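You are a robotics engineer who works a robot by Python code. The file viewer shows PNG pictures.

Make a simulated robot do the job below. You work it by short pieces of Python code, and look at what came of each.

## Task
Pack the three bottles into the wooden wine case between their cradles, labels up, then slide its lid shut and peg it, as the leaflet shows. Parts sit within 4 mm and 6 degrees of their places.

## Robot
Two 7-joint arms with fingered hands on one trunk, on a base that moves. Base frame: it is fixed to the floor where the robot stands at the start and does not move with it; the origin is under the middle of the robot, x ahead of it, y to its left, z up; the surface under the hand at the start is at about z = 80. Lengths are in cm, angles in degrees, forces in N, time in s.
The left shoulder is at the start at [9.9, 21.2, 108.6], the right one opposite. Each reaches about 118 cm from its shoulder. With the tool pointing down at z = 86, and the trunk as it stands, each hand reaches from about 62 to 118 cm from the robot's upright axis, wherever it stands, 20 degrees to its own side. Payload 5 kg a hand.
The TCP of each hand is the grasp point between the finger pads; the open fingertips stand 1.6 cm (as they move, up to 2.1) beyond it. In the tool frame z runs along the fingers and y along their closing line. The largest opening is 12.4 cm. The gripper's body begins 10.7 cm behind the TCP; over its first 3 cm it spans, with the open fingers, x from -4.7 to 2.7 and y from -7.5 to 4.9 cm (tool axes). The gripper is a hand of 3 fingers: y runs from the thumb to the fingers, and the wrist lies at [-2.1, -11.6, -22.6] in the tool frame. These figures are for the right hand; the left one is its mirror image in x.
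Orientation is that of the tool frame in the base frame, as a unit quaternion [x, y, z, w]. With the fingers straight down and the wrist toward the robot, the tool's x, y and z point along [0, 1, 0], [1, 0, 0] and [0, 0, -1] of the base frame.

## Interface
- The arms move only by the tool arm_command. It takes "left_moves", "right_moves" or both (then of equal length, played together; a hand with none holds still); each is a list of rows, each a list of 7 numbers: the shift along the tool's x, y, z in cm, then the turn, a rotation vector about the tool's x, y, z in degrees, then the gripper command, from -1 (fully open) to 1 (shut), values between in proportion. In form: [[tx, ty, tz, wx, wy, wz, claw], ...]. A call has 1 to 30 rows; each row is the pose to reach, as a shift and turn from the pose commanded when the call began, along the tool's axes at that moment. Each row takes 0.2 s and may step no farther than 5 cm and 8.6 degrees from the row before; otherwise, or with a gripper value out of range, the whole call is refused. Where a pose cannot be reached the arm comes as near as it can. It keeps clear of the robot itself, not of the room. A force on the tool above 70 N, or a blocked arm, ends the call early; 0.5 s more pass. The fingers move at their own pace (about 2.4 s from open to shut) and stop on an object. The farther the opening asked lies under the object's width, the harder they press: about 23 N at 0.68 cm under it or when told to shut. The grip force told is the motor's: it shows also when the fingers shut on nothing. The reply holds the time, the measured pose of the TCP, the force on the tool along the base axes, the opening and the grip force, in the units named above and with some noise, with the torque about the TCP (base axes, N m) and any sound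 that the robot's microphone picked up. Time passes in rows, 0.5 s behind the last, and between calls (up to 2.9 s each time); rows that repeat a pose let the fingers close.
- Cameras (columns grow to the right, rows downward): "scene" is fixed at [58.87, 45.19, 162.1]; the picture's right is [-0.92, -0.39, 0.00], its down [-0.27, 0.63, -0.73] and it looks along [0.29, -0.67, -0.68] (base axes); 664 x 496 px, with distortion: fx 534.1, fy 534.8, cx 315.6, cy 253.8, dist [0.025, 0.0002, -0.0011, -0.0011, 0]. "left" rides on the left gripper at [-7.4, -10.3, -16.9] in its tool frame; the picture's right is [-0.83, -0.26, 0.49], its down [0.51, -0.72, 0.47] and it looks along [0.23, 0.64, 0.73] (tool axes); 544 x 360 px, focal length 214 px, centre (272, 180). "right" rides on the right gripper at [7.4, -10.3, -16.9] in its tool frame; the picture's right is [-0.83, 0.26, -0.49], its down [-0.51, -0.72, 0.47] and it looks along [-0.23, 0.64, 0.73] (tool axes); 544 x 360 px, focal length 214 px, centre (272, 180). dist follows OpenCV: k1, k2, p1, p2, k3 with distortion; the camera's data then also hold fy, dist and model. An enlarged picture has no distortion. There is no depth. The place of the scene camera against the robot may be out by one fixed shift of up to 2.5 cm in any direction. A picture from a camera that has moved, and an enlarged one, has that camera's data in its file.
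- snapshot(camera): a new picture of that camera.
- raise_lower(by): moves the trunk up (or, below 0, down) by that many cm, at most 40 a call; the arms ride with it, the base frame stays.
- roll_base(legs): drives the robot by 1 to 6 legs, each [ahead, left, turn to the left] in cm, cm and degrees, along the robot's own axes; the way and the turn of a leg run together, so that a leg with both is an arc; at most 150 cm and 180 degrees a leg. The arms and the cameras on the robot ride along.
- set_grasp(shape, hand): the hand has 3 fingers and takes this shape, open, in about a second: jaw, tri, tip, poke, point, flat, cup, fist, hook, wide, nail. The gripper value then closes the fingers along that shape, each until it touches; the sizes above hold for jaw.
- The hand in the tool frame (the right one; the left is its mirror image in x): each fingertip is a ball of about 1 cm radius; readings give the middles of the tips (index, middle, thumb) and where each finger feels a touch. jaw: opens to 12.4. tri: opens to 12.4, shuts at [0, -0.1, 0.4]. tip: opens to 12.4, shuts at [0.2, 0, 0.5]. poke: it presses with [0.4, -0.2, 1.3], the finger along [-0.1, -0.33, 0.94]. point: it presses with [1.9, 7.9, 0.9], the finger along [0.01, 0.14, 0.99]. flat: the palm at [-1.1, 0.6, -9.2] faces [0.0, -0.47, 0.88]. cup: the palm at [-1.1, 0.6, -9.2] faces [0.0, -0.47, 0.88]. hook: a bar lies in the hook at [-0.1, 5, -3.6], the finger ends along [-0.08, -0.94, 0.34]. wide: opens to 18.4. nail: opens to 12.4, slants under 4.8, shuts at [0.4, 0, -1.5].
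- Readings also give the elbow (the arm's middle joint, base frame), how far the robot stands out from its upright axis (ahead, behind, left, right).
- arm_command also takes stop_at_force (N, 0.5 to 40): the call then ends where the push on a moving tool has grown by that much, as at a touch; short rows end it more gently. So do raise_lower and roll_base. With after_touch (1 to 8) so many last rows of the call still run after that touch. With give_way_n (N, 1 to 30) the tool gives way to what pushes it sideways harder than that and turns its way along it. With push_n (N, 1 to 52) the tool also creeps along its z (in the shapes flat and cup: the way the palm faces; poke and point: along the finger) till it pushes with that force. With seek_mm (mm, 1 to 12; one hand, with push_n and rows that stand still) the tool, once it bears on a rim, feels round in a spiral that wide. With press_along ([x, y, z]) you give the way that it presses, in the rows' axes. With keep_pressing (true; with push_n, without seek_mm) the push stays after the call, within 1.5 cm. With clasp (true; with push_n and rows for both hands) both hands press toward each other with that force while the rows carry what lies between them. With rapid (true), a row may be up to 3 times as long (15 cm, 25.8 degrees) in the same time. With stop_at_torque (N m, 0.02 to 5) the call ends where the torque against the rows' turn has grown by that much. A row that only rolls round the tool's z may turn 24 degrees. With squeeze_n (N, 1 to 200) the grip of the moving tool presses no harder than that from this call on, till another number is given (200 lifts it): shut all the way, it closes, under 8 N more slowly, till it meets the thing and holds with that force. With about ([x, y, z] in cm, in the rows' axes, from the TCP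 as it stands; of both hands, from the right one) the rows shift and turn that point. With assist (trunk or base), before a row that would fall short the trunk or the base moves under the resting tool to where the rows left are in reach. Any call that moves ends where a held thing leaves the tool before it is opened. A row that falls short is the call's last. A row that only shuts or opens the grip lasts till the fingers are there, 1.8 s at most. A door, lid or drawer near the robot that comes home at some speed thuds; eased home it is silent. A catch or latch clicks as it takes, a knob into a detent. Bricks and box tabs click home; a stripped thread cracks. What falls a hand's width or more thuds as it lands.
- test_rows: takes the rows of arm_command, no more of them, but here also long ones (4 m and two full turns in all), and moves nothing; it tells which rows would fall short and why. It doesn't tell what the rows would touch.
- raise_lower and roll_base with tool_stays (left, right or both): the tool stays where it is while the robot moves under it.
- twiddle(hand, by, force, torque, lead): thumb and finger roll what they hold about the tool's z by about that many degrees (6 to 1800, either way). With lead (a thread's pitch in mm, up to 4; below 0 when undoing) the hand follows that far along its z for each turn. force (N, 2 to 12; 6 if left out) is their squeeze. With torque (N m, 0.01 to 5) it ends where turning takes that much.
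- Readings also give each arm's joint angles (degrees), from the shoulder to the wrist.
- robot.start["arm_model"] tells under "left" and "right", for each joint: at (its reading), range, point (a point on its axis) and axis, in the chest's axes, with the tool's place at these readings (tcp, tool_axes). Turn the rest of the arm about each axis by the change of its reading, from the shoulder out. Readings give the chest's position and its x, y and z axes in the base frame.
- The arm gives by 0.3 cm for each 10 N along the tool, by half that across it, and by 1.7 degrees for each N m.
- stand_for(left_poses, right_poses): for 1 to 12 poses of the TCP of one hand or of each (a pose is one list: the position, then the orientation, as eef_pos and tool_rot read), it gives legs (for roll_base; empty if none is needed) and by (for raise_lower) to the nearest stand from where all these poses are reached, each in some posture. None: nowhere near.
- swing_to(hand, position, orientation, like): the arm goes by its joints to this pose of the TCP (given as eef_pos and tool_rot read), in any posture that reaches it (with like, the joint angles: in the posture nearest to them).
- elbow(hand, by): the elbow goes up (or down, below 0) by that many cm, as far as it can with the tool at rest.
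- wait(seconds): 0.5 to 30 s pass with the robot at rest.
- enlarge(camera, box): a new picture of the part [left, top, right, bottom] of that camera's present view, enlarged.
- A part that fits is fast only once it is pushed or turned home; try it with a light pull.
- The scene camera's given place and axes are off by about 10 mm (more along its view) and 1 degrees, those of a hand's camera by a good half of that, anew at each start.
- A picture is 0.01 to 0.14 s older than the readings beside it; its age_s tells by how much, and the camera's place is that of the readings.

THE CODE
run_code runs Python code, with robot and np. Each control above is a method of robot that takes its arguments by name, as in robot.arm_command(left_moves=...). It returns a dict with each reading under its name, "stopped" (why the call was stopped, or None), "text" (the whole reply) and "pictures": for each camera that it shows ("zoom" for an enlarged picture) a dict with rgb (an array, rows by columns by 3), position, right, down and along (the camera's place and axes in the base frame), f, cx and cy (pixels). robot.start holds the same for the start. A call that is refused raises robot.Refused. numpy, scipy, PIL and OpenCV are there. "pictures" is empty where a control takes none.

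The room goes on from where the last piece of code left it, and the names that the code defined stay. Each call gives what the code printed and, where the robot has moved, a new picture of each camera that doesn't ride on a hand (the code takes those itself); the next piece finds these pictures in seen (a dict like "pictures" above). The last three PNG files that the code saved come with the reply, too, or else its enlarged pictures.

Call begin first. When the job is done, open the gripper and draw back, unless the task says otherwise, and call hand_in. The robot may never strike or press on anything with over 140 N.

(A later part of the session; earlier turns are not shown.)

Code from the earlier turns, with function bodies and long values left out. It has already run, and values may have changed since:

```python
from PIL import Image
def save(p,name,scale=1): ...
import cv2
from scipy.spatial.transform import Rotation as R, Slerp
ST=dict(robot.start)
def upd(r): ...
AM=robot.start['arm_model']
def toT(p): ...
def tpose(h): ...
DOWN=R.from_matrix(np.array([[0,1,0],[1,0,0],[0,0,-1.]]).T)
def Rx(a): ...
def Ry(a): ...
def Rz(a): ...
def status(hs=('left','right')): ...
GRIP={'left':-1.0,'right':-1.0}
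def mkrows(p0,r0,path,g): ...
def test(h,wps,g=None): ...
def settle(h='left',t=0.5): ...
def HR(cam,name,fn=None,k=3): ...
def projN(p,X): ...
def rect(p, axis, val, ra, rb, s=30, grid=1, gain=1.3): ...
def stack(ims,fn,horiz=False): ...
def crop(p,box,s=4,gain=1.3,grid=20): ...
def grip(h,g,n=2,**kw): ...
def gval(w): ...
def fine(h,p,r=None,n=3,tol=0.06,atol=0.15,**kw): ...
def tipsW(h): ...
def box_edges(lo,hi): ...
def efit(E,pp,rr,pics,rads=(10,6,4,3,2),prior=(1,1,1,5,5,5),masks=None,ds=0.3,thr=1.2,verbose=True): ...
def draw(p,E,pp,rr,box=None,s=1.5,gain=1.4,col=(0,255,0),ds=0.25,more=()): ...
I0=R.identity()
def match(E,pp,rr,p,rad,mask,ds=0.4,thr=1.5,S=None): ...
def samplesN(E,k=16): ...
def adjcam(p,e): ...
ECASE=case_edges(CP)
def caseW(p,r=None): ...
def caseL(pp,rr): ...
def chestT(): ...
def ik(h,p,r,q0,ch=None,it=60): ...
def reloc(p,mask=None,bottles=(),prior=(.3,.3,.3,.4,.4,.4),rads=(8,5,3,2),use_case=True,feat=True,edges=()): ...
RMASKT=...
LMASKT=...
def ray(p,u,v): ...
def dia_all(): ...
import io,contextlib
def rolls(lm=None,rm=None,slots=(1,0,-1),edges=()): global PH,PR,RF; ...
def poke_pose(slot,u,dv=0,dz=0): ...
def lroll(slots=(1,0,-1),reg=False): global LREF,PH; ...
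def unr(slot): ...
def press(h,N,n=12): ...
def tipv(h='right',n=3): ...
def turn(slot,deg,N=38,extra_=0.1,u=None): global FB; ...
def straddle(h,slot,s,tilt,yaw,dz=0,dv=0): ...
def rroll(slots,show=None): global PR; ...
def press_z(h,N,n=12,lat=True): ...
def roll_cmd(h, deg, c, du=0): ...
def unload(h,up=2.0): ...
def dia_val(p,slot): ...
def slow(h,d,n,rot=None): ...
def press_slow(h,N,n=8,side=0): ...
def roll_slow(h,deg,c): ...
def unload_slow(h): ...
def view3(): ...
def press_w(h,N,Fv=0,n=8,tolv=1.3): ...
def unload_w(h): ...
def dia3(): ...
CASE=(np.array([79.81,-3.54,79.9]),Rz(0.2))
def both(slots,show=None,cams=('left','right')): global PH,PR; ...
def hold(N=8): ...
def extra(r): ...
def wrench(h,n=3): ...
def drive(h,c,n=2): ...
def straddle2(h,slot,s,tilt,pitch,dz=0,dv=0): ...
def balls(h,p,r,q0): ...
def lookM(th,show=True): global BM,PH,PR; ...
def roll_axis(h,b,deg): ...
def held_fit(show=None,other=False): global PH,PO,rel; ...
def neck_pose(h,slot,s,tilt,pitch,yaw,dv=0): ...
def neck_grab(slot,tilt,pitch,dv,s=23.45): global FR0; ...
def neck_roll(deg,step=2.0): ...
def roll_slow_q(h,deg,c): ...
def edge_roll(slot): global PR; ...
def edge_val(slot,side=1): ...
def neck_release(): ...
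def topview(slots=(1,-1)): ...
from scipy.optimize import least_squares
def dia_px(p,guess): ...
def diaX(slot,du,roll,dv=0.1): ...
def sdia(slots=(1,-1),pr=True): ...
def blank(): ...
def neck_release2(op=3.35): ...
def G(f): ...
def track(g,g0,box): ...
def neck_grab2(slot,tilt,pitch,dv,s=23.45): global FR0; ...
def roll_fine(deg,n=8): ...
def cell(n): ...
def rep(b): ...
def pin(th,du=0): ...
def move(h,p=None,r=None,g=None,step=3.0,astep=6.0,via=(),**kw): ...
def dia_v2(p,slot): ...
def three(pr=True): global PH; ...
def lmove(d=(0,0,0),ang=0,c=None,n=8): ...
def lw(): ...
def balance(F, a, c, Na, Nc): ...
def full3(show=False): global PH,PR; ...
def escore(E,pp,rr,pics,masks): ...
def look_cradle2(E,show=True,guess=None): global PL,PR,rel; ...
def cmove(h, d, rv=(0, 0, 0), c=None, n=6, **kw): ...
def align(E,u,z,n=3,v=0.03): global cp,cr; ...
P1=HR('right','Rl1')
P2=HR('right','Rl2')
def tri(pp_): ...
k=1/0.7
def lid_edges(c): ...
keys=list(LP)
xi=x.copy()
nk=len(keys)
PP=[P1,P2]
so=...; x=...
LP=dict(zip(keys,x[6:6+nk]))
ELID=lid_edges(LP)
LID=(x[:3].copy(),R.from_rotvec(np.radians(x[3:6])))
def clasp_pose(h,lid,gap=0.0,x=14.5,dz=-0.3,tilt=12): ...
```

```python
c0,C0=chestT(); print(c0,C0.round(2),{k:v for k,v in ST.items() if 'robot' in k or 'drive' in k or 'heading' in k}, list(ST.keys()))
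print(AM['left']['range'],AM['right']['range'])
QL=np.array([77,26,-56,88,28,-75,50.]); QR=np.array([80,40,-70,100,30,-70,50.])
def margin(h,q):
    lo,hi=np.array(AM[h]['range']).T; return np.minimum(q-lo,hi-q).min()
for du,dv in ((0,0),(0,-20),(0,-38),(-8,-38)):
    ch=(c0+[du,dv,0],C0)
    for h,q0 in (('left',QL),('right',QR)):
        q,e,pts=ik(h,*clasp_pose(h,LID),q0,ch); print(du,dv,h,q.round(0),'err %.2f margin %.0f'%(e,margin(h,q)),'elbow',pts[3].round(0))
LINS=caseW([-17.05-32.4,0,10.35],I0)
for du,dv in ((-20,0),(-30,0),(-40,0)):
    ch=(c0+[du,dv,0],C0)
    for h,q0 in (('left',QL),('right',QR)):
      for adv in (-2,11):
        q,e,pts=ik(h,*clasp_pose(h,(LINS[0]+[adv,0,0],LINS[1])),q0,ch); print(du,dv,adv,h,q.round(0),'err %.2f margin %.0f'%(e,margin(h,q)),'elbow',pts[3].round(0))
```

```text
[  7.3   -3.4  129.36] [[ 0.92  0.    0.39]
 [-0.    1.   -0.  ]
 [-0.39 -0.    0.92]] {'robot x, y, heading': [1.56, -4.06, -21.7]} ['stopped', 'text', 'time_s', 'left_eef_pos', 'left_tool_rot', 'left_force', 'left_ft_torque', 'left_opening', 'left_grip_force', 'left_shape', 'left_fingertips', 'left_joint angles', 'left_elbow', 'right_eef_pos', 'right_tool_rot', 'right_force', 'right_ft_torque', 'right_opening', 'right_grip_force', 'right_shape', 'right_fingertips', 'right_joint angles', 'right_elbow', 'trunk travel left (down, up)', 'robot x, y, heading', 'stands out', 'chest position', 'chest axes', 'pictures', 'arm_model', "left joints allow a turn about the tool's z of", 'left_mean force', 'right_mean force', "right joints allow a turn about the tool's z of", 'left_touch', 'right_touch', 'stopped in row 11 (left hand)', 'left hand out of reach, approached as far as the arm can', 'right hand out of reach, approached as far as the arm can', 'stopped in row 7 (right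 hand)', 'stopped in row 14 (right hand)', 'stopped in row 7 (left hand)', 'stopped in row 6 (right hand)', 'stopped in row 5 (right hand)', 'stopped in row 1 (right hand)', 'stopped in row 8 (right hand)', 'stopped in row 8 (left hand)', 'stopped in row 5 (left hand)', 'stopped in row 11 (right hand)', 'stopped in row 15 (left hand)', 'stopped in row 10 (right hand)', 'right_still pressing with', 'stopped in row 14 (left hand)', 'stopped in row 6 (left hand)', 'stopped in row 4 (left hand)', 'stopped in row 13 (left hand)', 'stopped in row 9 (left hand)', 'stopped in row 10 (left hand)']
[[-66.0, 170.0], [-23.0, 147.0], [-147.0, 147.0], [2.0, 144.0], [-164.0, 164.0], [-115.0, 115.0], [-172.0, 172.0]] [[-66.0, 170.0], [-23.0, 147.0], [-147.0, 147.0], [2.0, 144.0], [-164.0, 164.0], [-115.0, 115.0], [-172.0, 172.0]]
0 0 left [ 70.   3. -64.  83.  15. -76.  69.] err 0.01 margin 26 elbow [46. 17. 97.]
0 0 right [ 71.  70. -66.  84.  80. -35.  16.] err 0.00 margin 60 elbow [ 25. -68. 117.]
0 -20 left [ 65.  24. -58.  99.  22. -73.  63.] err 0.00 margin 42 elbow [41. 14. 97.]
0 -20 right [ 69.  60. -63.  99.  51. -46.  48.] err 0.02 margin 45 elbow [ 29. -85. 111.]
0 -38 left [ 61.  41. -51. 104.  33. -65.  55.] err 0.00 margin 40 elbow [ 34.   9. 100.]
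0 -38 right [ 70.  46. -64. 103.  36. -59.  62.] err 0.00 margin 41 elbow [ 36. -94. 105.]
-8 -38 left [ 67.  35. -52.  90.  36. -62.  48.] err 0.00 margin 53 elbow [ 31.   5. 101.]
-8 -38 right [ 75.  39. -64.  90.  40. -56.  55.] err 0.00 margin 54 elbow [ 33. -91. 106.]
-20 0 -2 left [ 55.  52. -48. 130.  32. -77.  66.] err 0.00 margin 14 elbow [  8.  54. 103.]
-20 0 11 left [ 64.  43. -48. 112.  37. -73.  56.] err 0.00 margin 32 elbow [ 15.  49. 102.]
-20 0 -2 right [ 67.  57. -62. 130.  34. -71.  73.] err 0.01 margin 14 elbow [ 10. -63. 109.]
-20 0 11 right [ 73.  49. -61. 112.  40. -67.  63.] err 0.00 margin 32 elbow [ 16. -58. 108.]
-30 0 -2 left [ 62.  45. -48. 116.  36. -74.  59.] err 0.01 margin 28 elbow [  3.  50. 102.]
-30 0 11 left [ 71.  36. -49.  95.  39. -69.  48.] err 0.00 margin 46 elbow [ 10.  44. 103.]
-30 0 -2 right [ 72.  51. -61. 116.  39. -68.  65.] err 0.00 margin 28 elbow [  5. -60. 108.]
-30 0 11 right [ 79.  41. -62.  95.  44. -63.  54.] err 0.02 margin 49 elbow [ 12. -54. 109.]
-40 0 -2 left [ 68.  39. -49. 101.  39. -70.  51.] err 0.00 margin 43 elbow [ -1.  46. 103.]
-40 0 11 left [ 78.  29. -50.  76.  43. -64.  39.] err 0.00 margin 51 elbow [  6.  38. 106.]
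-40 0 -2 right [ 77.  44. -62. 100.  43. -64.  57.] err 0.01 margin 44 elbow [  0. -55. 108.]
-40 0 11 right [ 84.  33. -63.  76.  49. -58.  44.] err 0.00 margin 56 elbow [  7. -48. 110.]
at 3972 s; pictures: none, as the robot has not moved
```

```python
def clear_case(pts):
    wr,el=pts[5],pts[3]; m=1e9
    for t in np.linspace(0,1,21):
        P=wr+(el-wr)*t; l=caseL(P,I0)[0]; d=np.maximum(np.abs(l-[0,0,5.5])-[17.05,13.33,5.5],0); rad=4.5 if t<0.15 else 7.5; m=min(m,np.linalg.norm(d)-rad)
    return m
for du,dv in ((-18,-10),(-22,-10),(-22,-18),(-26,-15),(-20,-25)):
    ch=(c0+[du,dv,0],C0); print(du,dv)
    for nm,L_ in (('pick',LID),('mid',(np.array([30,-41.7,93]),I0)),('ins-2',(LINS[0]+[-2,0,0],LINS[1])),('ins11',(LINS[0]+[11,0,0],LINS[1]))):
        s=''
        for h,q0 in (('left',QL),('right',QR)):
            q,e,pts=ik(h,*clasp_pose(h,L_),q0,ch); s+=' %s %s e%.1f m%.0f c%.0f'%(h[0],q.round(0).astype(int).tolist(),e,margin(h,q),clear_case(pts))
        print('   ',nm,s)
```

```text
-18 -10
    pick  l [80, 2, -58, 56, 26, -59, 52] e0.0 m25 c5 r [82, 45, -64, 57, 76, -43, 11] e0.0 m55 c40
    mid  l [67, 16, -63, 119, 18, -98, 75] e0.0 m17 c29 r [65, 88, -60, 120, 62, -39, 47] e0.0 m24 c54
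    ins-2  l [49, 67, -43, 132, 39, -64, 64] e0.0 m12 c34 r [68, 44, -66, 131, 27, -82, 79] e0.0 m13 c33
    ins11  l [60, 55, -44, 114, 44, -65, 52] e0.0 m30 c24 r [74, 39, -64, 113, 33, -75, 70] e0.0 m31 c24
-22 -10
    pick  l [84, -2, -57, 43, 29, -53, 46] e0.0 m21 c6 r [86, 38, -64, 45, 80, -43, 2] e0.0 m43 c40
    mid  l [69, 16, -61, 114, 19, -95, 73] e0.0 m20 c30 r [67, 83, -60, 115, 64, -42, 44] e0.0 m29 c54
    ins-2  l [52, 63, -43, 126, 41, -65, 60] e0.0 m18 c34 r [70, 43, -65, 126, 29, -80, 76] e0.0 m18 c34
    ins11  l [63, 51, -45, 108, 45, -65, 49] e0.0 m36 c24 r [76, 37, -63, 107, 35, -73, 66] e0.0 m37 c24
-22 -18
    pick  l [81, 6, -56, 52, 32, -55, 44] e0.0 m29 c6 r [84, 37, -64, 53, 70, -44, 16] e0.0 m51 c41
    mid  l [67, 25, -58, 120, 23, -92, 71] e0.0 m23 c31 r [68, 77, -59, 121, 54, -50, 55] e0.0 m23 c54
    ins-2  l [49, 72, -40, 123, 48, -55, 55] e0.0 m21 c34 r [72, 33, -67, 122, 26, -86, 79] e0.0 m22 c33
    ins11  l [61, 58, -43, 105, 52, -59, 42] e0.0 m39 c24 r [77, 28, -65, 104, 31, -77, 70] e0.0 m38 c24
-26 -15
    pick  l [87, -3, -55, 32, 35, -48, 37] e0.0 m20 c6 r [88, 29, -63, 34, 78, -43, 0] e0.0 m32 c40
    mid  l [69, 21, -58, 113, 23, -90, 69] e0.0 m25 c31 r [70, 75, -59, 114, 59, -49, 47] e0.0 m30 c54
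    ins-2  l [54, 64, -42, 119, 47, -60, 53] e0.0 m25 c34 r [73, 35, -66, 118, 29, -81, 75] e0.0 m26 c34
    ins11  l [65, 52, -45, 100, 50, -62, 41] e0.0 m44 c24 r [78, 29, -64, 99, 34, -73, 65] e0.0 m42 c24
-20 -25
    pick  l [78, 15, -55, 62, 34, -57, 43] e0.0 m38 c5 r [82, 36, -64, 63, 60, -46, 28] e0.0 m59 c42
    mid  l [63, 34, -54, 126, 26, -90, 70] e0.0 m18 c31 r [67, 72, -59, 127, 47, -57, 63] e0.0 m17 c54
    ins-2  l [43, 82, -39, 122, 54, -43, 51] e0.0 m22 c34 r [72, 24, -70, 120, 22, -91, 82] e0.0 m24 c33
    ins11  l [58, 65, -41, 104, 59, -54, 37] e0.0 m40 c24 r [77, 21, -67, 103, 27, -81, 73] e0.0 m34 c24
at 3972 s; pictures: none, as the robot has not moved
```

```python
move('right',[68,-42,100],DOWN,via=[([63,-43,92],Ry(-15)*DOWN)],stop_at_force=4)
move('left',[82,22,104],Rz(-20)*DOWN,stop_at_force=5)
r=upd(robot.roll_base(legs=[[-21,-15,0]])); extra(r); print(ST['robot x, y, heading'],chestT()[0]); status()
for h in('left','right'):
    upd(robot.set_grasp(shape='tip',hand=h)); GRIP[h]=-1; grip(h,gval(7.0),5,squeeze_n=200)
blank()
```

```text
[-23.64, -10.73, -21.5] [-13.86 -18.75 129.44]
left p [ 60.76   6.62 103.88] rv/DOWN [ -0.1    0.06 -19.99] F [ 0.41 -0.48 -0.4 ] T [0.02 0.02 0.  ] open 1.28 grip 0.1
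    q [79.2, 50.2, -46.6, 101.8, 59.6, -74.7, 20.1] elbow [ 16.6   37.46 112.77]
right p [ 46.83 -57.4   99.98] rv/DOWN [-0.19 -0.28 -0.  ] F [-0.11 -0.8   1.3 ] T [ 0.04  0.01 -0.01] open 3.18 grip 0.0
    q [90.3, 78.8, -73.6, 121.3, 55.7, -61.1, 49.9] elbow [ -0.12 -86.32 124.9 ]
left opening 7.02 grip 0.1 tips [[-0.01, 4.35, 0.44], [1.28, -0.52, -5.59], [-0.05, -4.54, 0.37]] 
right opening 7.03 grip 0.0 tips [[0.05, 4.42, 0.48], [-1.25, -0.42, -5.61], [-0.05, -4.57, 0.34]]
at 3991 s; pictures: scene, z.png
```

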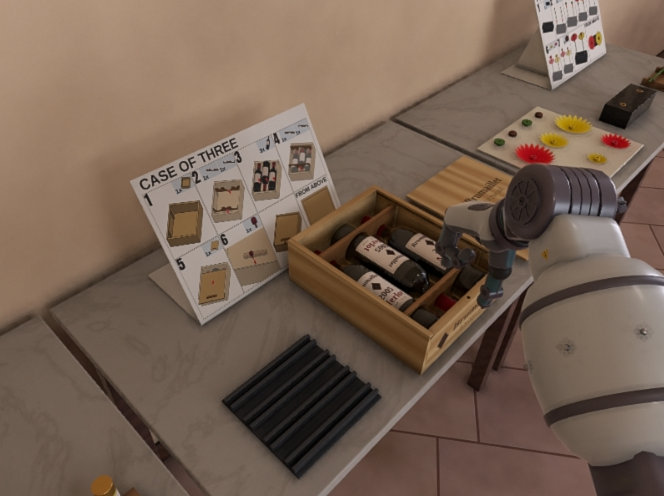

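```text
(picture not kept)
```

```python
def bmove(pl,pr,step=2.0,astep=4.0,via=(),g=None,**kw):
    # both hands together; pl, pr = (p, r); via = list of (pl, pr)
    W=list(via)+[(pl,pr)]; P0={h:tpose(h) for h in('left','right')}; cur=dict(P0); path={'left':[],'right':[]}
    for a,b in W:
        T={'left':(np.array(a[0],float),a[1]),'right':(np.array(b[0],float),b[1])}
        for h in T: assert T[h][0].shape==(3,) and 20<T[h][0][0]<100 and -62<T[h][0][1]<46 and 80.5<T[h][0][2]<130, T[h][0]
        n=int(np.ceil(max(max(np.linalg.norm(T[h][0]-cur[h][0])/step,np.degrees((T[h][1]*cur[h][1].inv()).magnitude())/astep) for h in T)+1e-6)); n=max(n,1)
        for h in T:
            rv=(T[h][1]*cur[h][1].inv()).as_rotvec()
            path[h]+=[(cur[h][0]+(T[h][0]-cur[h][0])*t,R.from_rotvec(rv*t)*cur[h][1]) for t in np.arange(1,n+1)/n]
        cur=T
    i=0; N=len(path['left']); ref=dict(P0)
    while i<N:
        j=min(i+28,N); rows={h+'_moves':mkrows(*ref[h],path[h][i:j]+([path[h][j-1]] if j==N else []),GRIP[h]) for h in path}
        r=upd(robot.arm_command(**rows,**kw)); extra(r)
        if r['stopped'] or 'out of reach' in r['text']: break
        ref={h:path[h][j-1] for h in path}; i=j
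    for h in path:
        e=tpose(h)[0]-path[h][-1][0]
        if np.linalg.norm(e)>0.5: print('  ',h,'off by',e)
    return r
LA=(LINS[0]+[8,0,0],LINS[1]); up=np.array([0,0,10.])
pl,pr=clasp_pose('left',LA),clasp_pose('right',LA); print(pl[0],pr[0])
test('left',[(pl[0]+up,pl[1]),pl]); test('right',[(pr[0]+up,pr[1]),pr])
bmove(pl,pr,via=[((pl[0]+up,pl[1]),(pr[0]+up,pr[1]))],step=2.5,stop_at_force=6); settle(); status()
PH=reloc(HR('left','Lx'),[LMASKT],rads=(8,6,4,3,2),feat=False,prior=(.3,.3,.3,.2,.2,.2)); PR=reloc(HR('right','Rx'),[RMASKT],rads=(8,6,4,3,2),feat=False,prior=(.3,.3,.3,.2,.2,.2))
draw(PH,ECASE,*CASE,s=1.3).save('a.png'); draw(PR,ECASE,*CASE,s=1.3).save('b.png'); blank()
```

```text
[52.81  9.94 89.95] [ 52.91 -17.27  89.95]
every row is in reach
left fingertips at the last pose, as now bent (base frame): [[56.9, -11.8, 89.5], [53.2, -7.6, 95.2], [48.5, -8.5, 89.7]]
every row is in reach
right fingertips at the last pose, as now bent (base frame): [[47.1, -37.1, 89.5], [41.7, -37.7, 95.2], [38.7, -33.8, 89.6]]
left p [52.92 10.15 90.08] rv/DOWN [-12.1    0.17   0.29] F [-0.41  0.48  0.  ] T [0.02 0.01 0.02] open 7.02 grip 0.1
    q [57.6, 59.5, -42.6, 111.1, 49.1, -60.8, 47.2] elbow [  5.11  42.46 108.91]
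right p [ 53.09 -17.2   89.89] rv/DOWN [11.91 -0.04  0.29] F [ 0.31 -0.52 -0.4 ] T [0.03 0.04 0.02] open 7.03 grip 0.1
    q [85.3, 35.5, -78.5, 110.3, 34.7, -72.3, 80.2] elbow [ 24.65 -64.89 110.65]
left reloc n 0 [895] med 0.28 true tool - reading [ 0.13 -0.1   0.07] [ 0.08  0.01 -0.22]
right reloc n 0 [874] med 0.35 true tool - reading [-0.03 -0.1   0.2 ] [-0.    0.09 -0.14]
at 4012 s; pictures: scene, a.png, b.png, z.png
```

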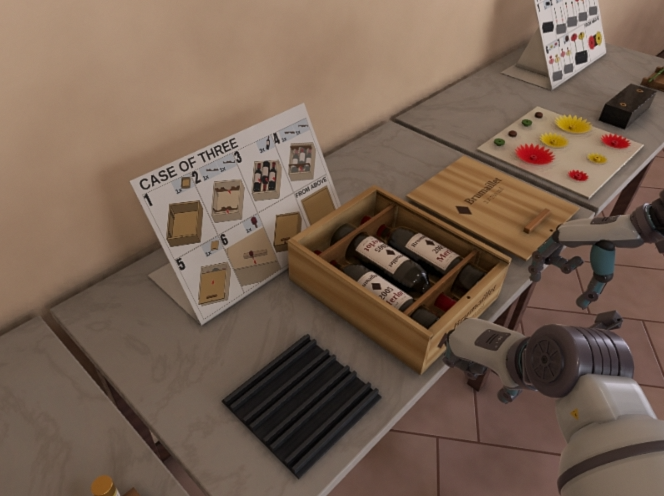

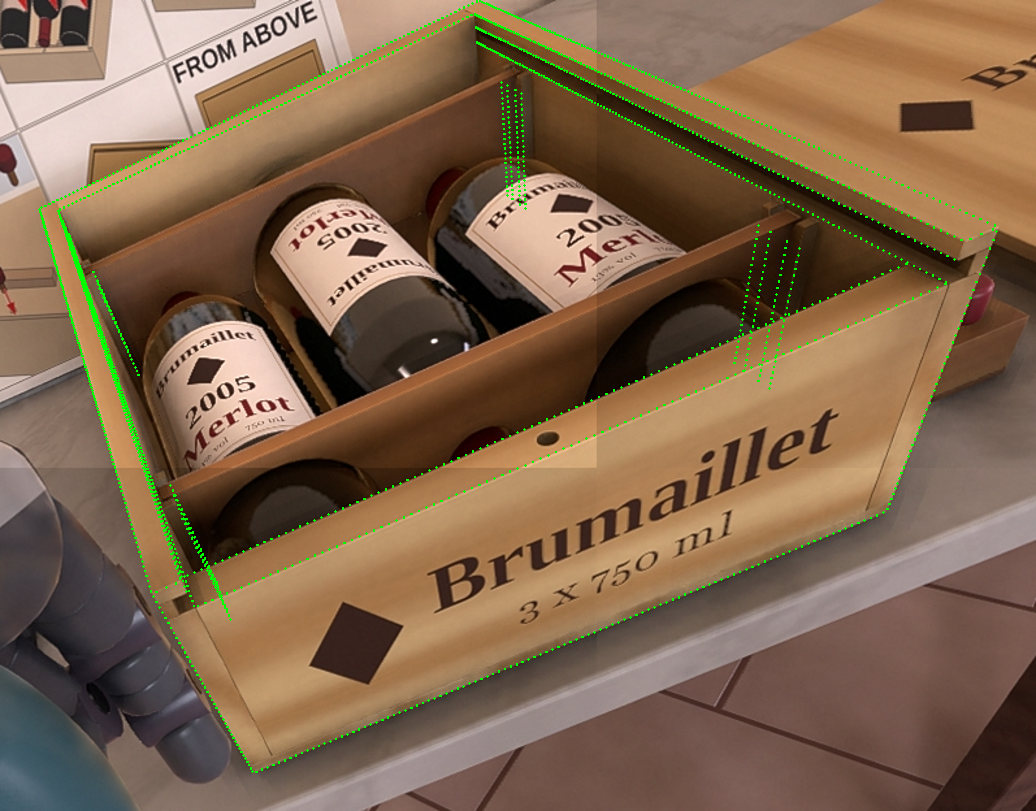

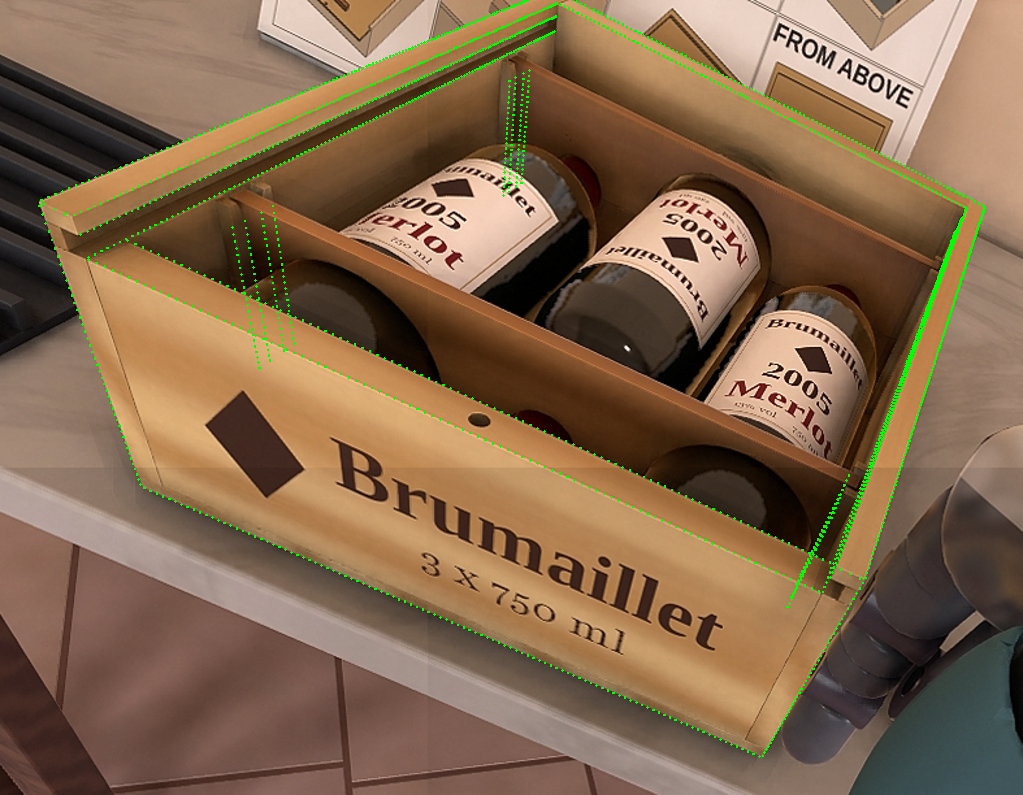

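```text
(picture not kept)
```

```python
ims=[]
for p in (PH,PR):
    row=[]
    for s in (1,-1):
        c=caseW([-17.05,s*12.8,10.1]); row.append(rect(p,'u',c[0],(c[1]-1.2,c[1]+1.2),(c[2]-1.2,c[2]+1.2),s=160,grid=0.2,gain=1.5)); print(c)
    stack(row,'c.png',True); ims.append(Image.open('c.png').copy())
stack(ims,'a.png'); blank()
```

```text
[62.72  9.2  90.  ]
[ 62.8 -16.4  90. ]
[62.72  9.2  90.  ]
[ 62.8 -16.4  90. ]
at 4012 s; pictures: c.png, a.png, z.png
```

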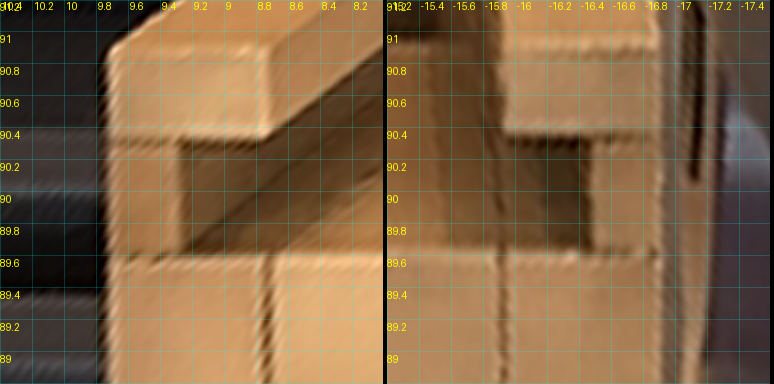

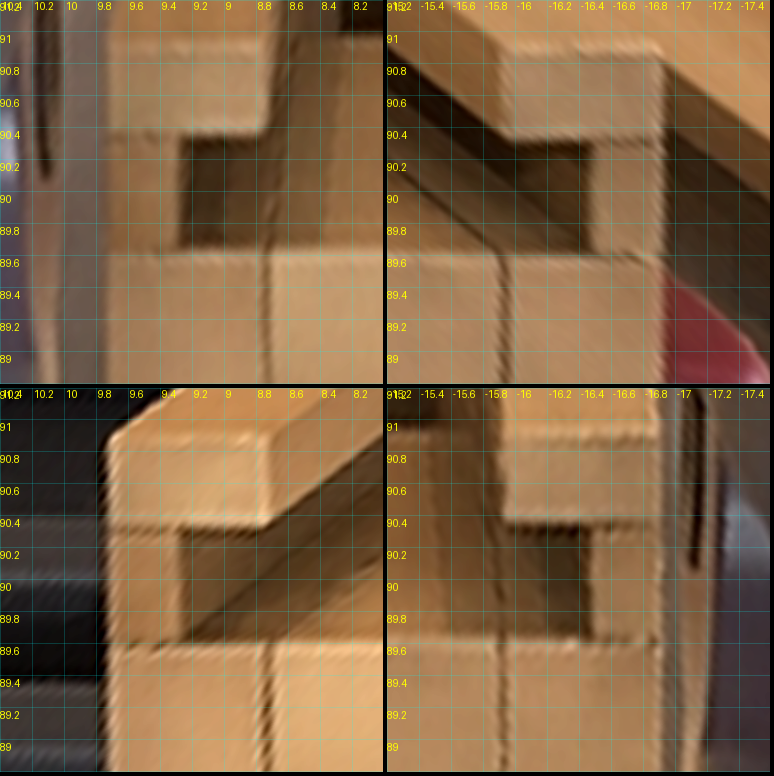

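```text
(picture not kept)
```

```python
def up_(P,dz): return (P[0]+np.array([0,0,dz]),P[1])
pl,pr=clasp_pose('left',LID,gap=1.0),clasp_pose('right',LID,gap=1.0); a0,b0=tpose('left'),tpose('right')
test('left',[up_(a0,11),up_(pl,19),up_(pl,5),pl]); test('right',[up_(b0,11),up_(pr,19),up_(pr,5),pr])
bmove(up_(pl,10),up_(pr,10),via=[(up_(a0,11),up_(b0,11)),(up_(pl,19),up_(pr,19))],step=2.5,stop_at_force=6); settle(); status()
for h in('left','right'):
    q,e,pts=ik(h,*tpose(h),ST[h+'_joint angles']); print(h,'wrist',pts[5].round(1),'elbow',pts[3].round(1),'clear',clear_case(pts))
PH=HR('left','Lx'); PR=HR('right','Rx')
q=efit(ELID,*LID,[PH,PR],masks=[[LMASKT],[RMASKT]],rads=(8,5,3,2),prior=(.4,.4,.4,.5,.5,.5))
draw(PH,ELID,*q,s=1.0).save('a.png'); draw(PR,ELID,*q,s=1.0).save('b.png'); blank()
```

```text
every row is in reach
left fingertips at the last pose, as now bent (base frame): [[66.6, -55.7, 81.4], [63.0, -51.5, 87.1], [58.2, -52.4, 81.5]]
every row is in reach
right fingertips at the last pose, as now bent (base frame): [[55.9, -82.7, 81.4], [50.5, -83.3, 87.1], [47.5, -79.4, 81.5]]
left p [ 78.06 -27.14  91.81] rv/DOWN [-11.78  -0.18   0.22] F [1.04 0.09 0.1 ] T [-0.    0.01  0.01] open 7.02 grip 0.1
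    q [85.7, 8.2, -56.7, 60.2, 34.5, -64.3, 47.8] elbow [ 31.43   5.72 108.84]
right p [ 77.96 -56.11  92.04] rv/DOWN [11.97  0.05 -0.28] F [ 0.97  0.28 -0.4 ] T [0.01 0.01 0.02] open 7.03 grip 0.1
    q [90.7, 43.5, -67.7, 60.7, 73.7, -49.5, 18.3] elbow [ 22.84 -70.59 116.09]
left wrist [ 66.4 -20.5 113.4] elbow [ 31.4   6.3 108.7] clear 14.358351440287322
right wrist [ 66.4 -62.8 113.7] elbow [ 22.8 -70.6 116.2] clear 45.02352750788409
fit [ 63.57 -41.49  82.13] rv [-0.25 -0.06  0.01] n [285, 363] med 0.29
at 4040 s; pictures: scene, a.png, b.png, z.png
```

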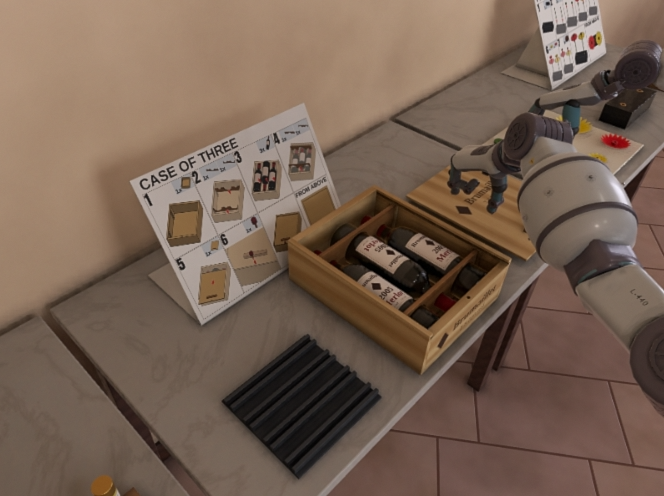

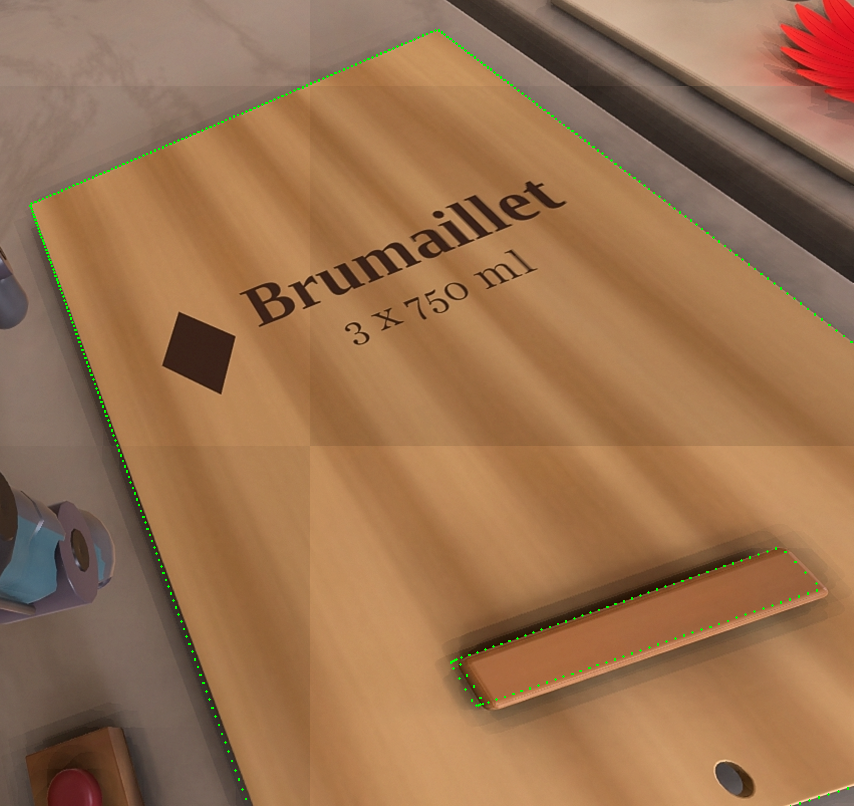

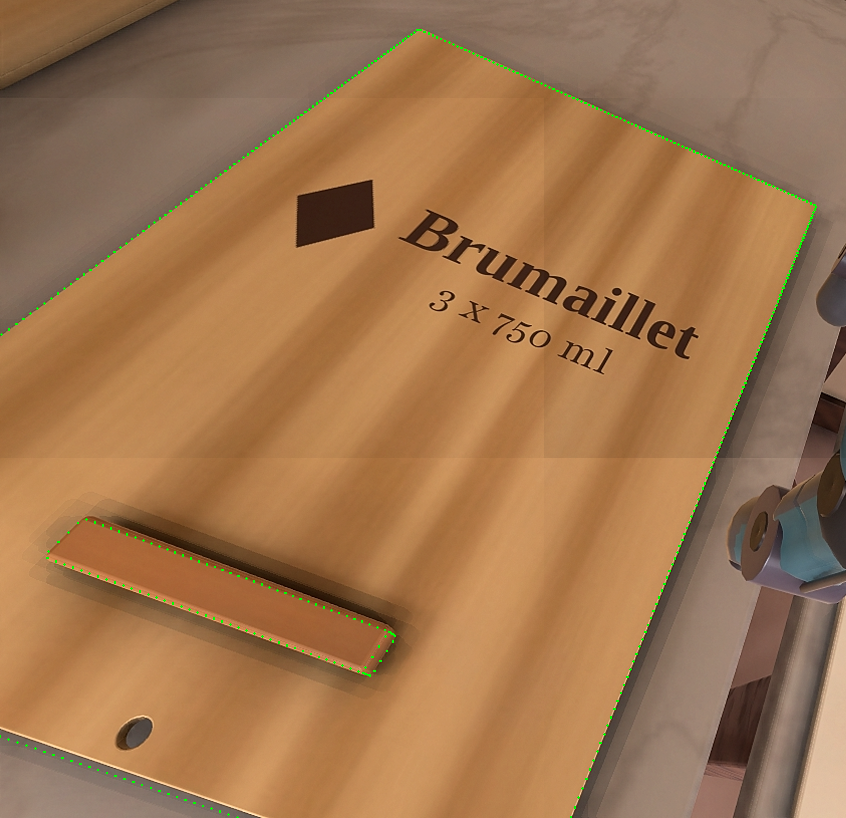

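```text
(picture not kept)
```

```python
LID=(np.array([63.62,-41.55,82.08]),I0)
pl,pr=clasp_pose('left',LID,gap=0.9),clasp_pose('right',LID,gap=0.9)
bmove(up_(pl,2.5),up_(pr,2.5),step=1.5,stop_at_force=4)
for h in('left','right'):
    q,e,pts=ik(h,*tpose(h),ST[h+'_joint angles']); print(h,'wrist',pts[5].round(1),'elbow',pts[3].round(1),'clear',clear_case(pts))
bmove(pl,pr,step=0.5,stop_at_force=3); 
fine('left',*pl,stop_at_force=3); fine('right',*pr,stop_at_force=3); settle(); status()
print(tipsW('left')[[0,2]],tipsW('right')[[0,2]],ST['left_touch'],ST['right_touch'])
PH=HR('left','Lx'); PR=HR('right','Rx'); save(PH,'a.png',0.7); save(PR,'b.png',0.7)
q=efit(ELID,*LID,[PH,PR],masks=[[LMASKT],[RMASKT]],rads=(8,5,3,2),prior=(.4,.4,.4,.5,.5,.5)); blank()
```

```text
left wrist [ 66.5 -20.4 106. ] elbow [ 30.2   5.  106.3] clear 7.752914436973999
right wrist [ 66.6 -63.2 105.7] elbow [ 23.2 -68.5 112.9] clear 42.24253987035714
left p [ 78.07 -26.91  81.84] rv/DOWN [-12.23  -0.02  -0.12] F [-0.15 -0.17 -0.8 ] T [0.04 0.01 0.  ] open 7.02 grip 0.1
    q [80.9, 6.3, -57.8, 53.0, 32.3, -55.0, 46.4] elbow [ 29.6    4.18 105.26]
right p [ 78.33 -55.95  81.79] rv/DOWN [12.07 -0.01  0.04] F [-0.37 -0.15  0.3 ] T [ 0.01  0.02 -0.01] open 7.03 grip 0.0
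    q [85.3, 39.1, -68.6, 52.2, 75.8, -41.5, 12.4] elbow [ 23.23 -67.79 112.15]
[[ 82.42 -27.02  81.41]
 [ 73.53 -27.03  81.49]] [[ 82.75 -55.79  81.33]
 [ 73.76 -55.93  81.45]] None None
fit [ 63.63 -41.62  82.  ] rv [-0.33 -0.22  0.07] n [251, 272] med 0.26
at 4050 s; pictures: scene, a.png, b.png, z.png
```

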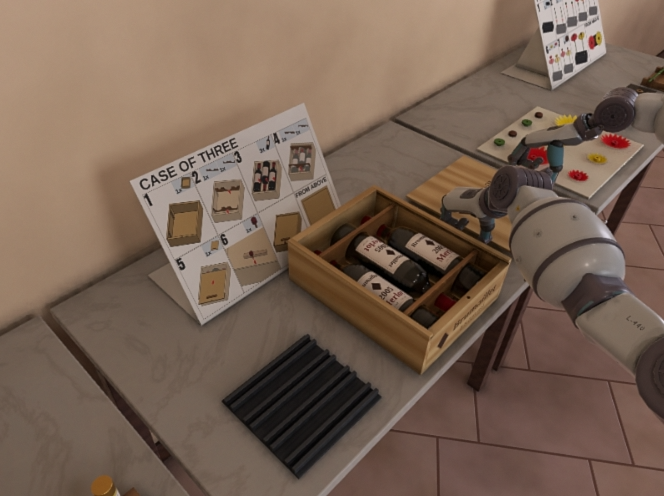

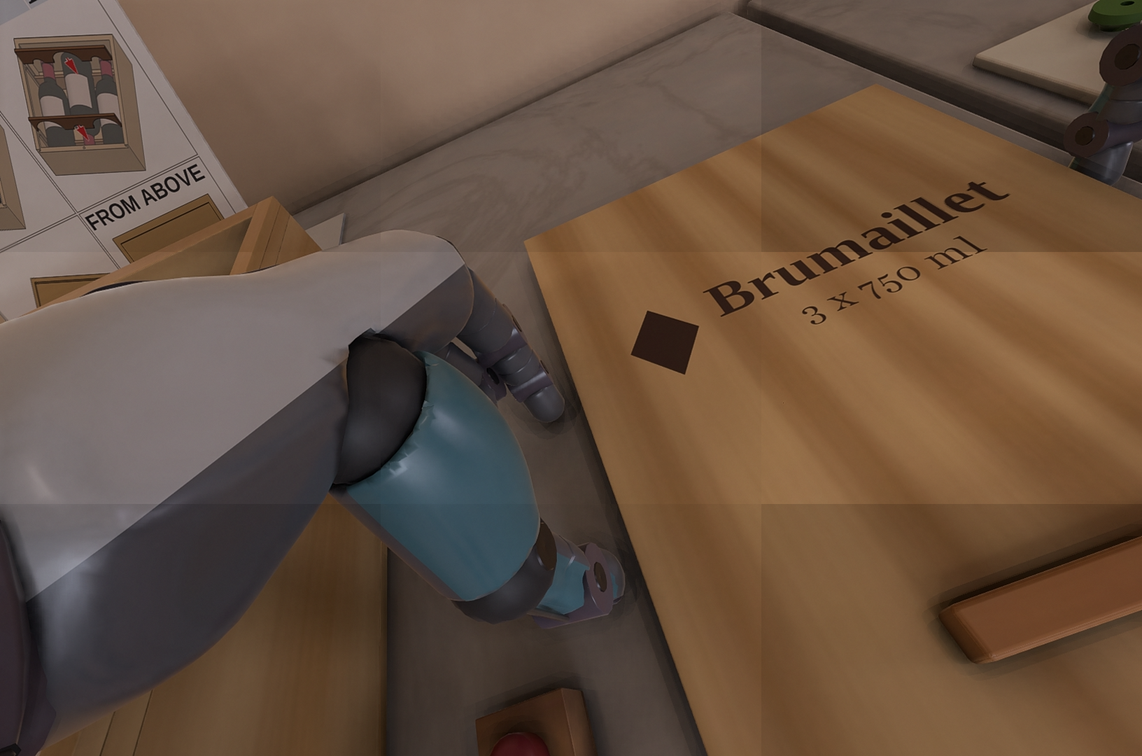

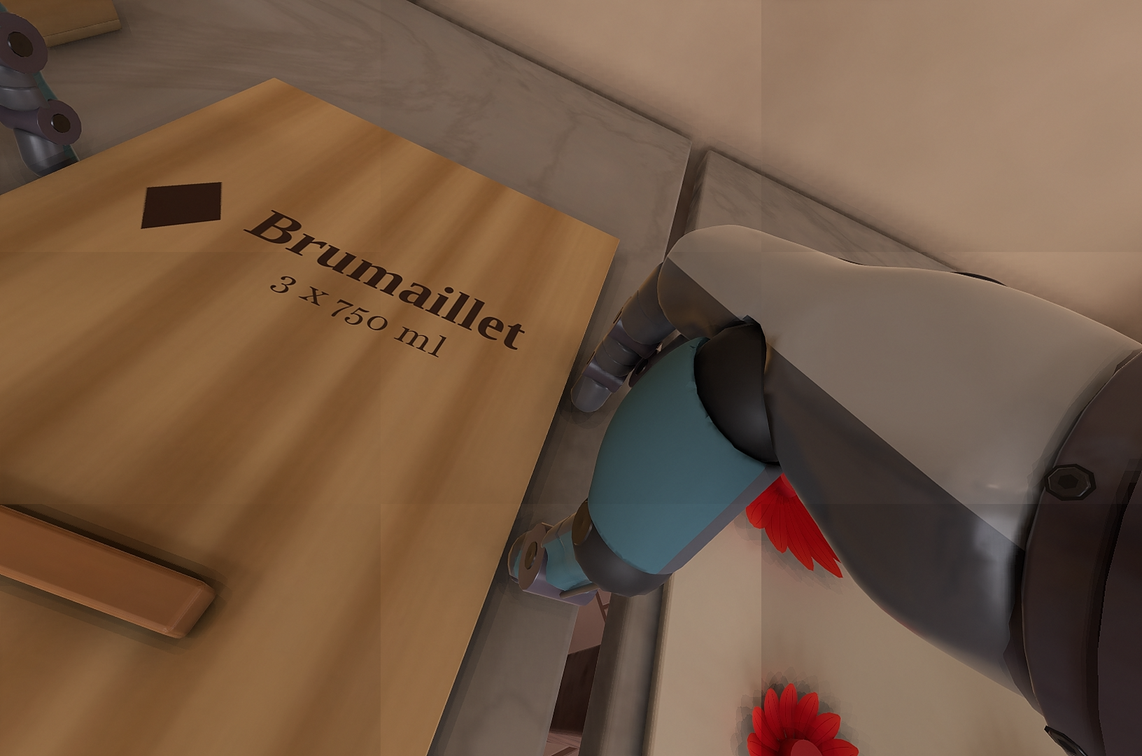

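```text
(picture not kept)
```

```python
def bstep(d=(0,0,0),rv=(0,0,0),c=None,sq=0.0,dl=(0,0,0),dr=(0,0,0),rl=(0,0,0),rr=(0,0,0),n=6,hold=2,smooth=True,**kw):
    rows={}; P={h:tpose(h) for h in('left','right')}; c=(P['left'][0]+P['right'][0])/2 if c is None else np.array(c,float)
    ax=P['right'][0]-P['left'][0]; ax[2]=0; ax/=np.linalg.norm(ax)
    ts=list(0.5-0.5*np.cos(np.pi*np.arange(1,n+1)/n) if smooth else np.arange(1,n+1)/n)+[1]*hold
    for h,s,dd,ro in(('left',1,dl,rl),('right',-1,dr,rr)):
        p0,r0=P[h]; Q=lambda t:R.from_rotvec(np.radians(np.array(rv,float)*t)); Q2=lambda t:R.from_rotvec(np.radians(np.array(ro,float)*t))
        rows[h+'_moves']=mkrows(p0,r0,[(c+Q(t).apply(p0+(s*ax*sq/2+np.array(dd,float))*t-c)+np.array(d,float)*t,Q(t)*Q2(t)*r0) for t in ts],GRIP[h])
    r=upd(robot.arm_command(**rows,**kw)); extra(r); return r
def bF(pr=True,t=0.5):
    r=settle('left',t); F={h:toT(ST[h+'_mean force'])-BF0[h] for h in('left','right')}; T={h:toT(ST[h+'_ft_torque'])*100 for h in F}
    tc={h:[int(t is not None) for t in (ST[h+'_touch'] or [None]*3)] for h in F}
    if pr: print('  L',F['left'].round(1),'Tz %.0f'%T['left'][2],tc['left'],' R',F['right'].round(1),'Tz %.0f'%T['right'][2],tc['right'],' sum',(F['left']+F['right']).round(1),'gap %.2f'%np.linalg.norm(tpose('left')[0]-tpose('right')[0]))
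    return F,T
BF0={'left':np.zeros(3),'right':np.zeros(3)}; F,T=bF(t=1.5); BF0=F
bstep(dl=[0,-0.75,0],dr=[-0.15,0.35,0]); F,T=bF()
for i in range(8):
    s=(F['left'][1]-F['right'][1])/2
    if s>9: break
    bstep(sq=0.25); F,T=bF()
print(ST['left_touch'],ST['right_touch'],ST['left_fingertips'],ST['right_fingertips']); blank()
```

```text
  L [0.2 0.1 0. ] Tz 1 [0, 0, 0]  R [-0.3  0.1  0.1] Tz 0 [0, 0, 0]  sum [-0.1  0.2  0.2] gap 29.04
  L [-0.7  0.4 -0.1] Tz -1 [0, 0, 0]  R [-0.2 -0.   0.2] Tz 1 [0, 0, 0]  sum [-0.9  0.4  0.1] gap 27.90
  L [-0.2  0.3 -0.3] Tz 0 [0, 0, 0]  R [ 0.3  0.  -0.4] Tz -1 [0, 0, 0]  sum [ 0.1  0.4 -0.7] gap 27.74
  L [-0.3  2.3 -0.5] Tz -1 [1, 0, 1]  R [ 0.6 -2.4 -0.1] Tz 5 [1, 0, 1]  sum [ 0.3 -0.2 -0.6] gap 27.54
  L [-0.2  3.4 -0.8] Tz -5 [1, 0, 1]  R [ 0.3 -4.3 -0.4] Tz 9 [1, 0, 1]  sum [ 0.1 -0.8 -1.2] gap 27.60
  L [-0.2  5.2 -0.3] Tz -13 [1, 0, 1]  R [ 0.2 -5.5 -0.4] Tz 10 [1, 0, 1]  sum [-0.  -0.3 -0.7] gap 27.57
  L [-0.3  6.1  0. ] Tz -1 [1, 0, 1]  R [ 0.3 -5.6  0. ] Tz -6 [1, 0, 1]  sum [-0.   0.5  0.1] gap 27.09
  L [-0.3  7.  -0.1] Tz 5 [1, 0, 1]  R [ 0.1 -7.2 -0. ] Tz -9 [1, 0, 1]  sum [-0.1 -0.2 -0.1] gap 26.99
  L [-1.   8.3  0.1] Tz 7 [1, 0, 1]  R [-0.1 -8.9 -0.4] Tz -8 [1, 0, 1]  sum [-1.1 -0.6 -0.4] gap 26.93
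  L [-0.2  9.7 -0.2] Tz 12 [1, 0, 1]  R [ 0.6 -9.6 -0.2] Tz -10 [1, 0, 1]  sum [ 0.4  0.1 -0.4] gap 27.16
[[-0.67, 4.43, 0.15], None, [-0.55, -4.39, 0.22]] [[0.61, 4.47, 0.26], None, [0.61, -4.43, 0.34]] [[0.09, 4.36, 0.36], [1.29, -0.42, -5.91], [0.37, -4.41, 0.41]] [[-0.06, 4.37, 0.47], [-1.38, -0.37, -5.8], [-0.24, -4.38, 0.44]]
at 4073 s; pictures: scene, z.png
```

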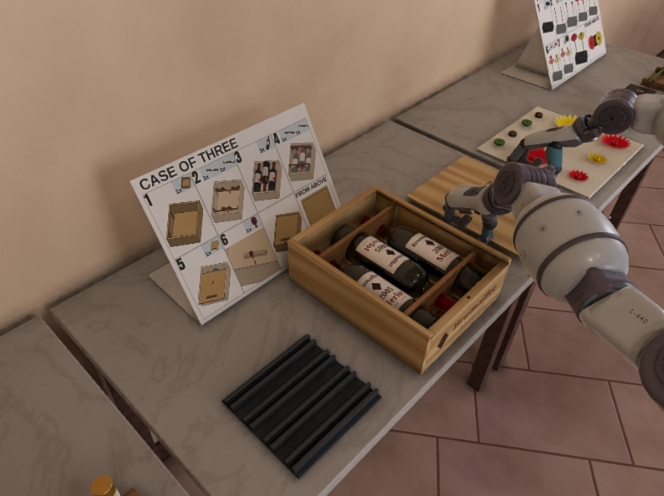

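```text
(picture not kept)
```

```python
bstep(sq=0.4); F,T=bF()
def lidfit(g,case=False,show=False,pr=True):
    global PH,PR
    settle(); PH=HR('left','Lx'); PR=HR('right','Rx')
    if case:
        # hide the lid itself while registering on the case
        ms=[]
        for p in(PH,PR):
            X=g[0]+g[1].apply(np.array([[x,y,z] for x in(12,LP['L']+0.4) for y in(-LP['hw']-.2,LP['hw']+.2) for z in(0.2,-0.8)])); ms.append(cv2.convexHull(np.clip(projN(p,X),-5000,5000).astype('float32'))[:,0])
        with contextlib.redirect_stdout(io.StringIO()):
            PH=reloc(PH,[LMASKT,ms[0]],rads=(8,6,4,3,2),feat=False,prior=(.25,.25,.25,.25,.25,.25)); PR=reloc(PR,[RMASKT,ms[1]],rads=(8,6,4,3,2),feat=False,prior=(.25,.25,.25,.25,.25,.25))
    q=efit(ELID,*g,[PH,PR],masks=[[LMASKT],[RMASKT]],rads=(10,6,4,3,2),prior=(.5,.5,.5,1.5,1.5,1.5),verbose=False)
    if pr: print('  lid',q[0].round(2),'rv',q[1].as_rotvec(degrees=True).round(2),'score %.0f'%escore(ELID,*q,[PH,PR],[[LMASKT],[RMASKT]]))
    if show: draw(PH,ELID,*q,s=0.9,more=[(ECASE,*CASE)] if case else ()).save('a.png'); draw(PR,ELID,*q,s=0.9,more=[(ECASE,*CASE)] if case else ()).save('b.png')
    return q
def mid():
    a,b=tpose('left'),tpose('right'); y=a[0]-b[0]; y/=np.linalg.norm(y); x=a[1].apply([0,1,0])+b[1].apply([0,1,0]); x-=y*(x@y); x/=np.linalg.norm(x)
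    return (a[0]+b[0])/2,R.from_matrix(np.c_[x,y,np.cross(x,y)])
def lrel(q): m=mid(); return m[1].inv().apply(q[0]-m[0]),m[1].inv()*q[1]
def lguess(): m=mid(); return m[0]+m[1].apply(LREL[0]),m[1]*LREL[1]
q=lidfit(LID); LREL=lrel(q); print(LREL[0],LREL[1].as_rotvec(degrees=True))
bstep(d=[0,0,0.9],n=10); F,T=bF(); q=lidfit(lguess()); l=lrel(q); print(l[0],l[1].as_rotvec(degrees=True))
F,T=bF(t=8); q=lidfit(lguess(),show=True); l=lrel(q); print(l[0],l[1].as_rotvec(degrees=True)); print(ST['left_touch'],ST['right_touch']); blank()
```

```text
L [ 0.4 12.5  0.6] Tz 18 [1, 0, 1]  R [  0.1 -13.   -0.6] Tz -21 [1, 0, 1]  sum [ 0.5 -0.6 -0. ] gap 26.83
  lid [ 63.57 -41.65  81.99] rv [-0.24 -0.15  0.01] score 370
[-14.52  -0.03   0.21] [-0.07 -0.21  0.25]
  L [-0.2 12.5 -1.3] Tz 22 [1, 0, 1]  R [  0.3 -12.6  -1. ] Tz -21 [1, 0, 1]  sum [ 0.1 -0.1 -2.3] gap 26.95
  lid [ 63.53 -41.53  82.67] rv [-0.21 -0.4  -0.05] score 284
[-14.54  -0.04   0.15] [ 0.5  -0.44  0.5 ]
  L [-0.3 12.8 -1.2] Tz 22 [1, 0, 1]  R [  0.5 -13.   -1.2] Tz -22 [1, 0, 1]  sum [ 0.2 -0.2 -2.4] gap 26.95
  lid [ 63.53 -41.53  82.65] rv [-0.21 -0.42 -0.07] score 280
[-14.54  -0.03   0.14] [ 0.5  -0.46  0.48]
[[-0.62, 4.52, 0.27], None, [-0.5, -4.45, 0.2]] [[0.56, 4.4, 0.32], None, [0.57, -4.42, 0.3]]
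at 4087 s; pictures: scene, a.png, b.png, z.png
```

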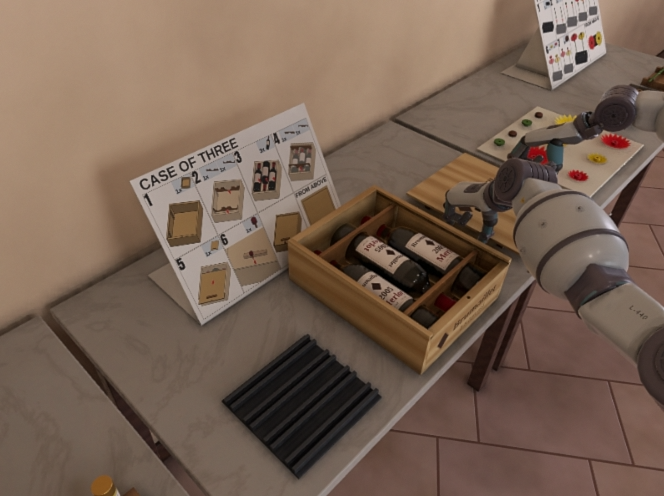

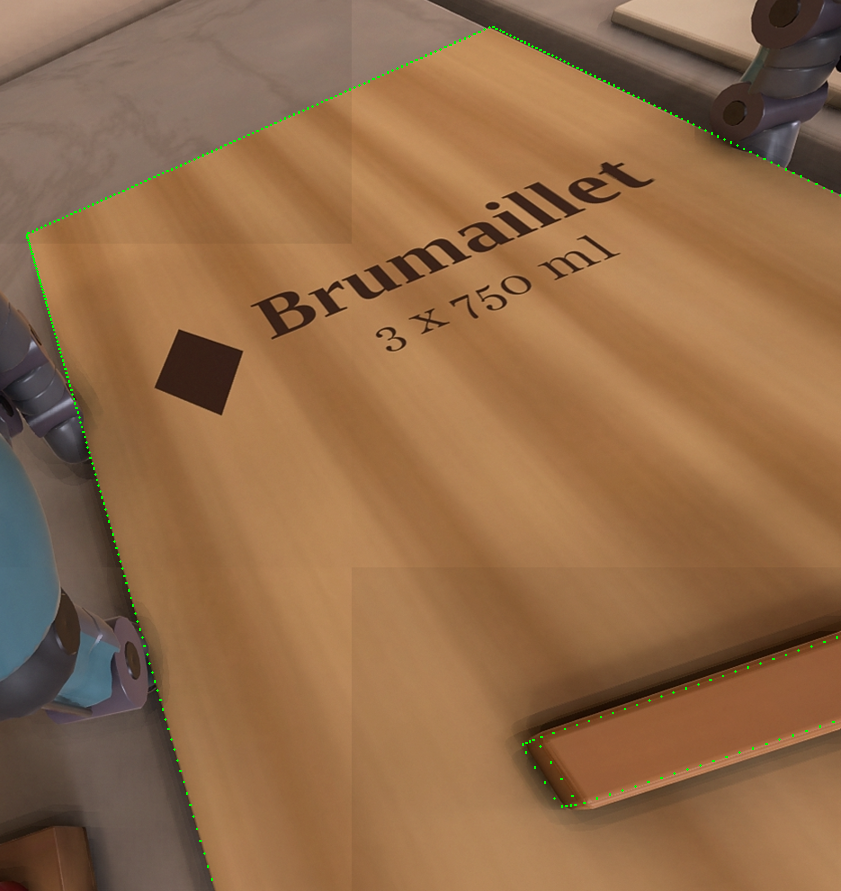

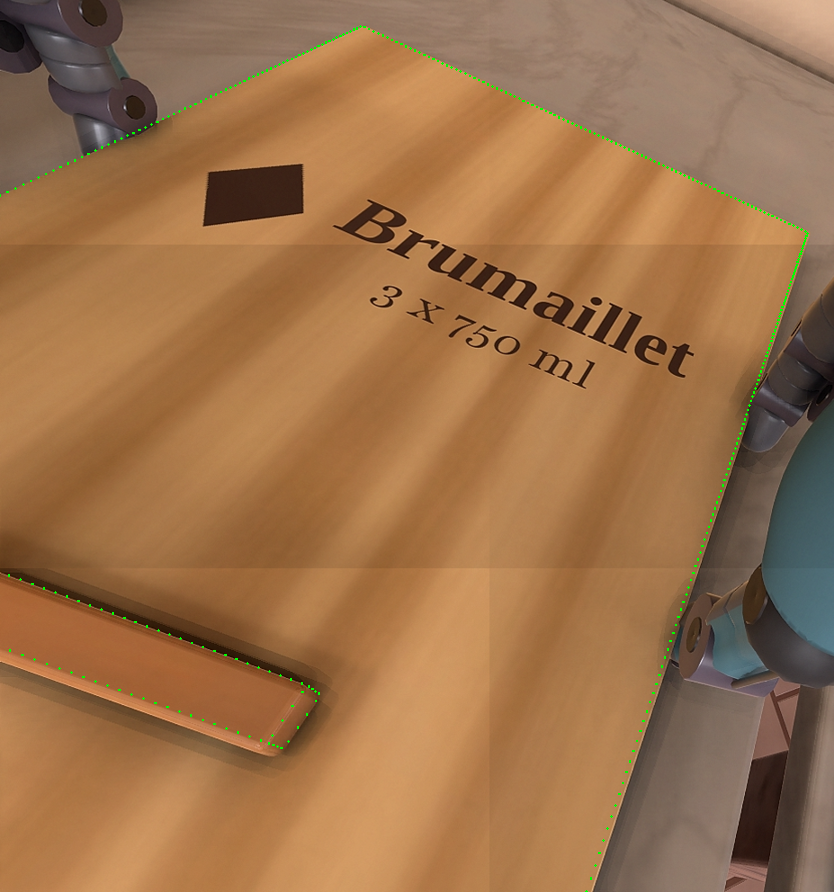

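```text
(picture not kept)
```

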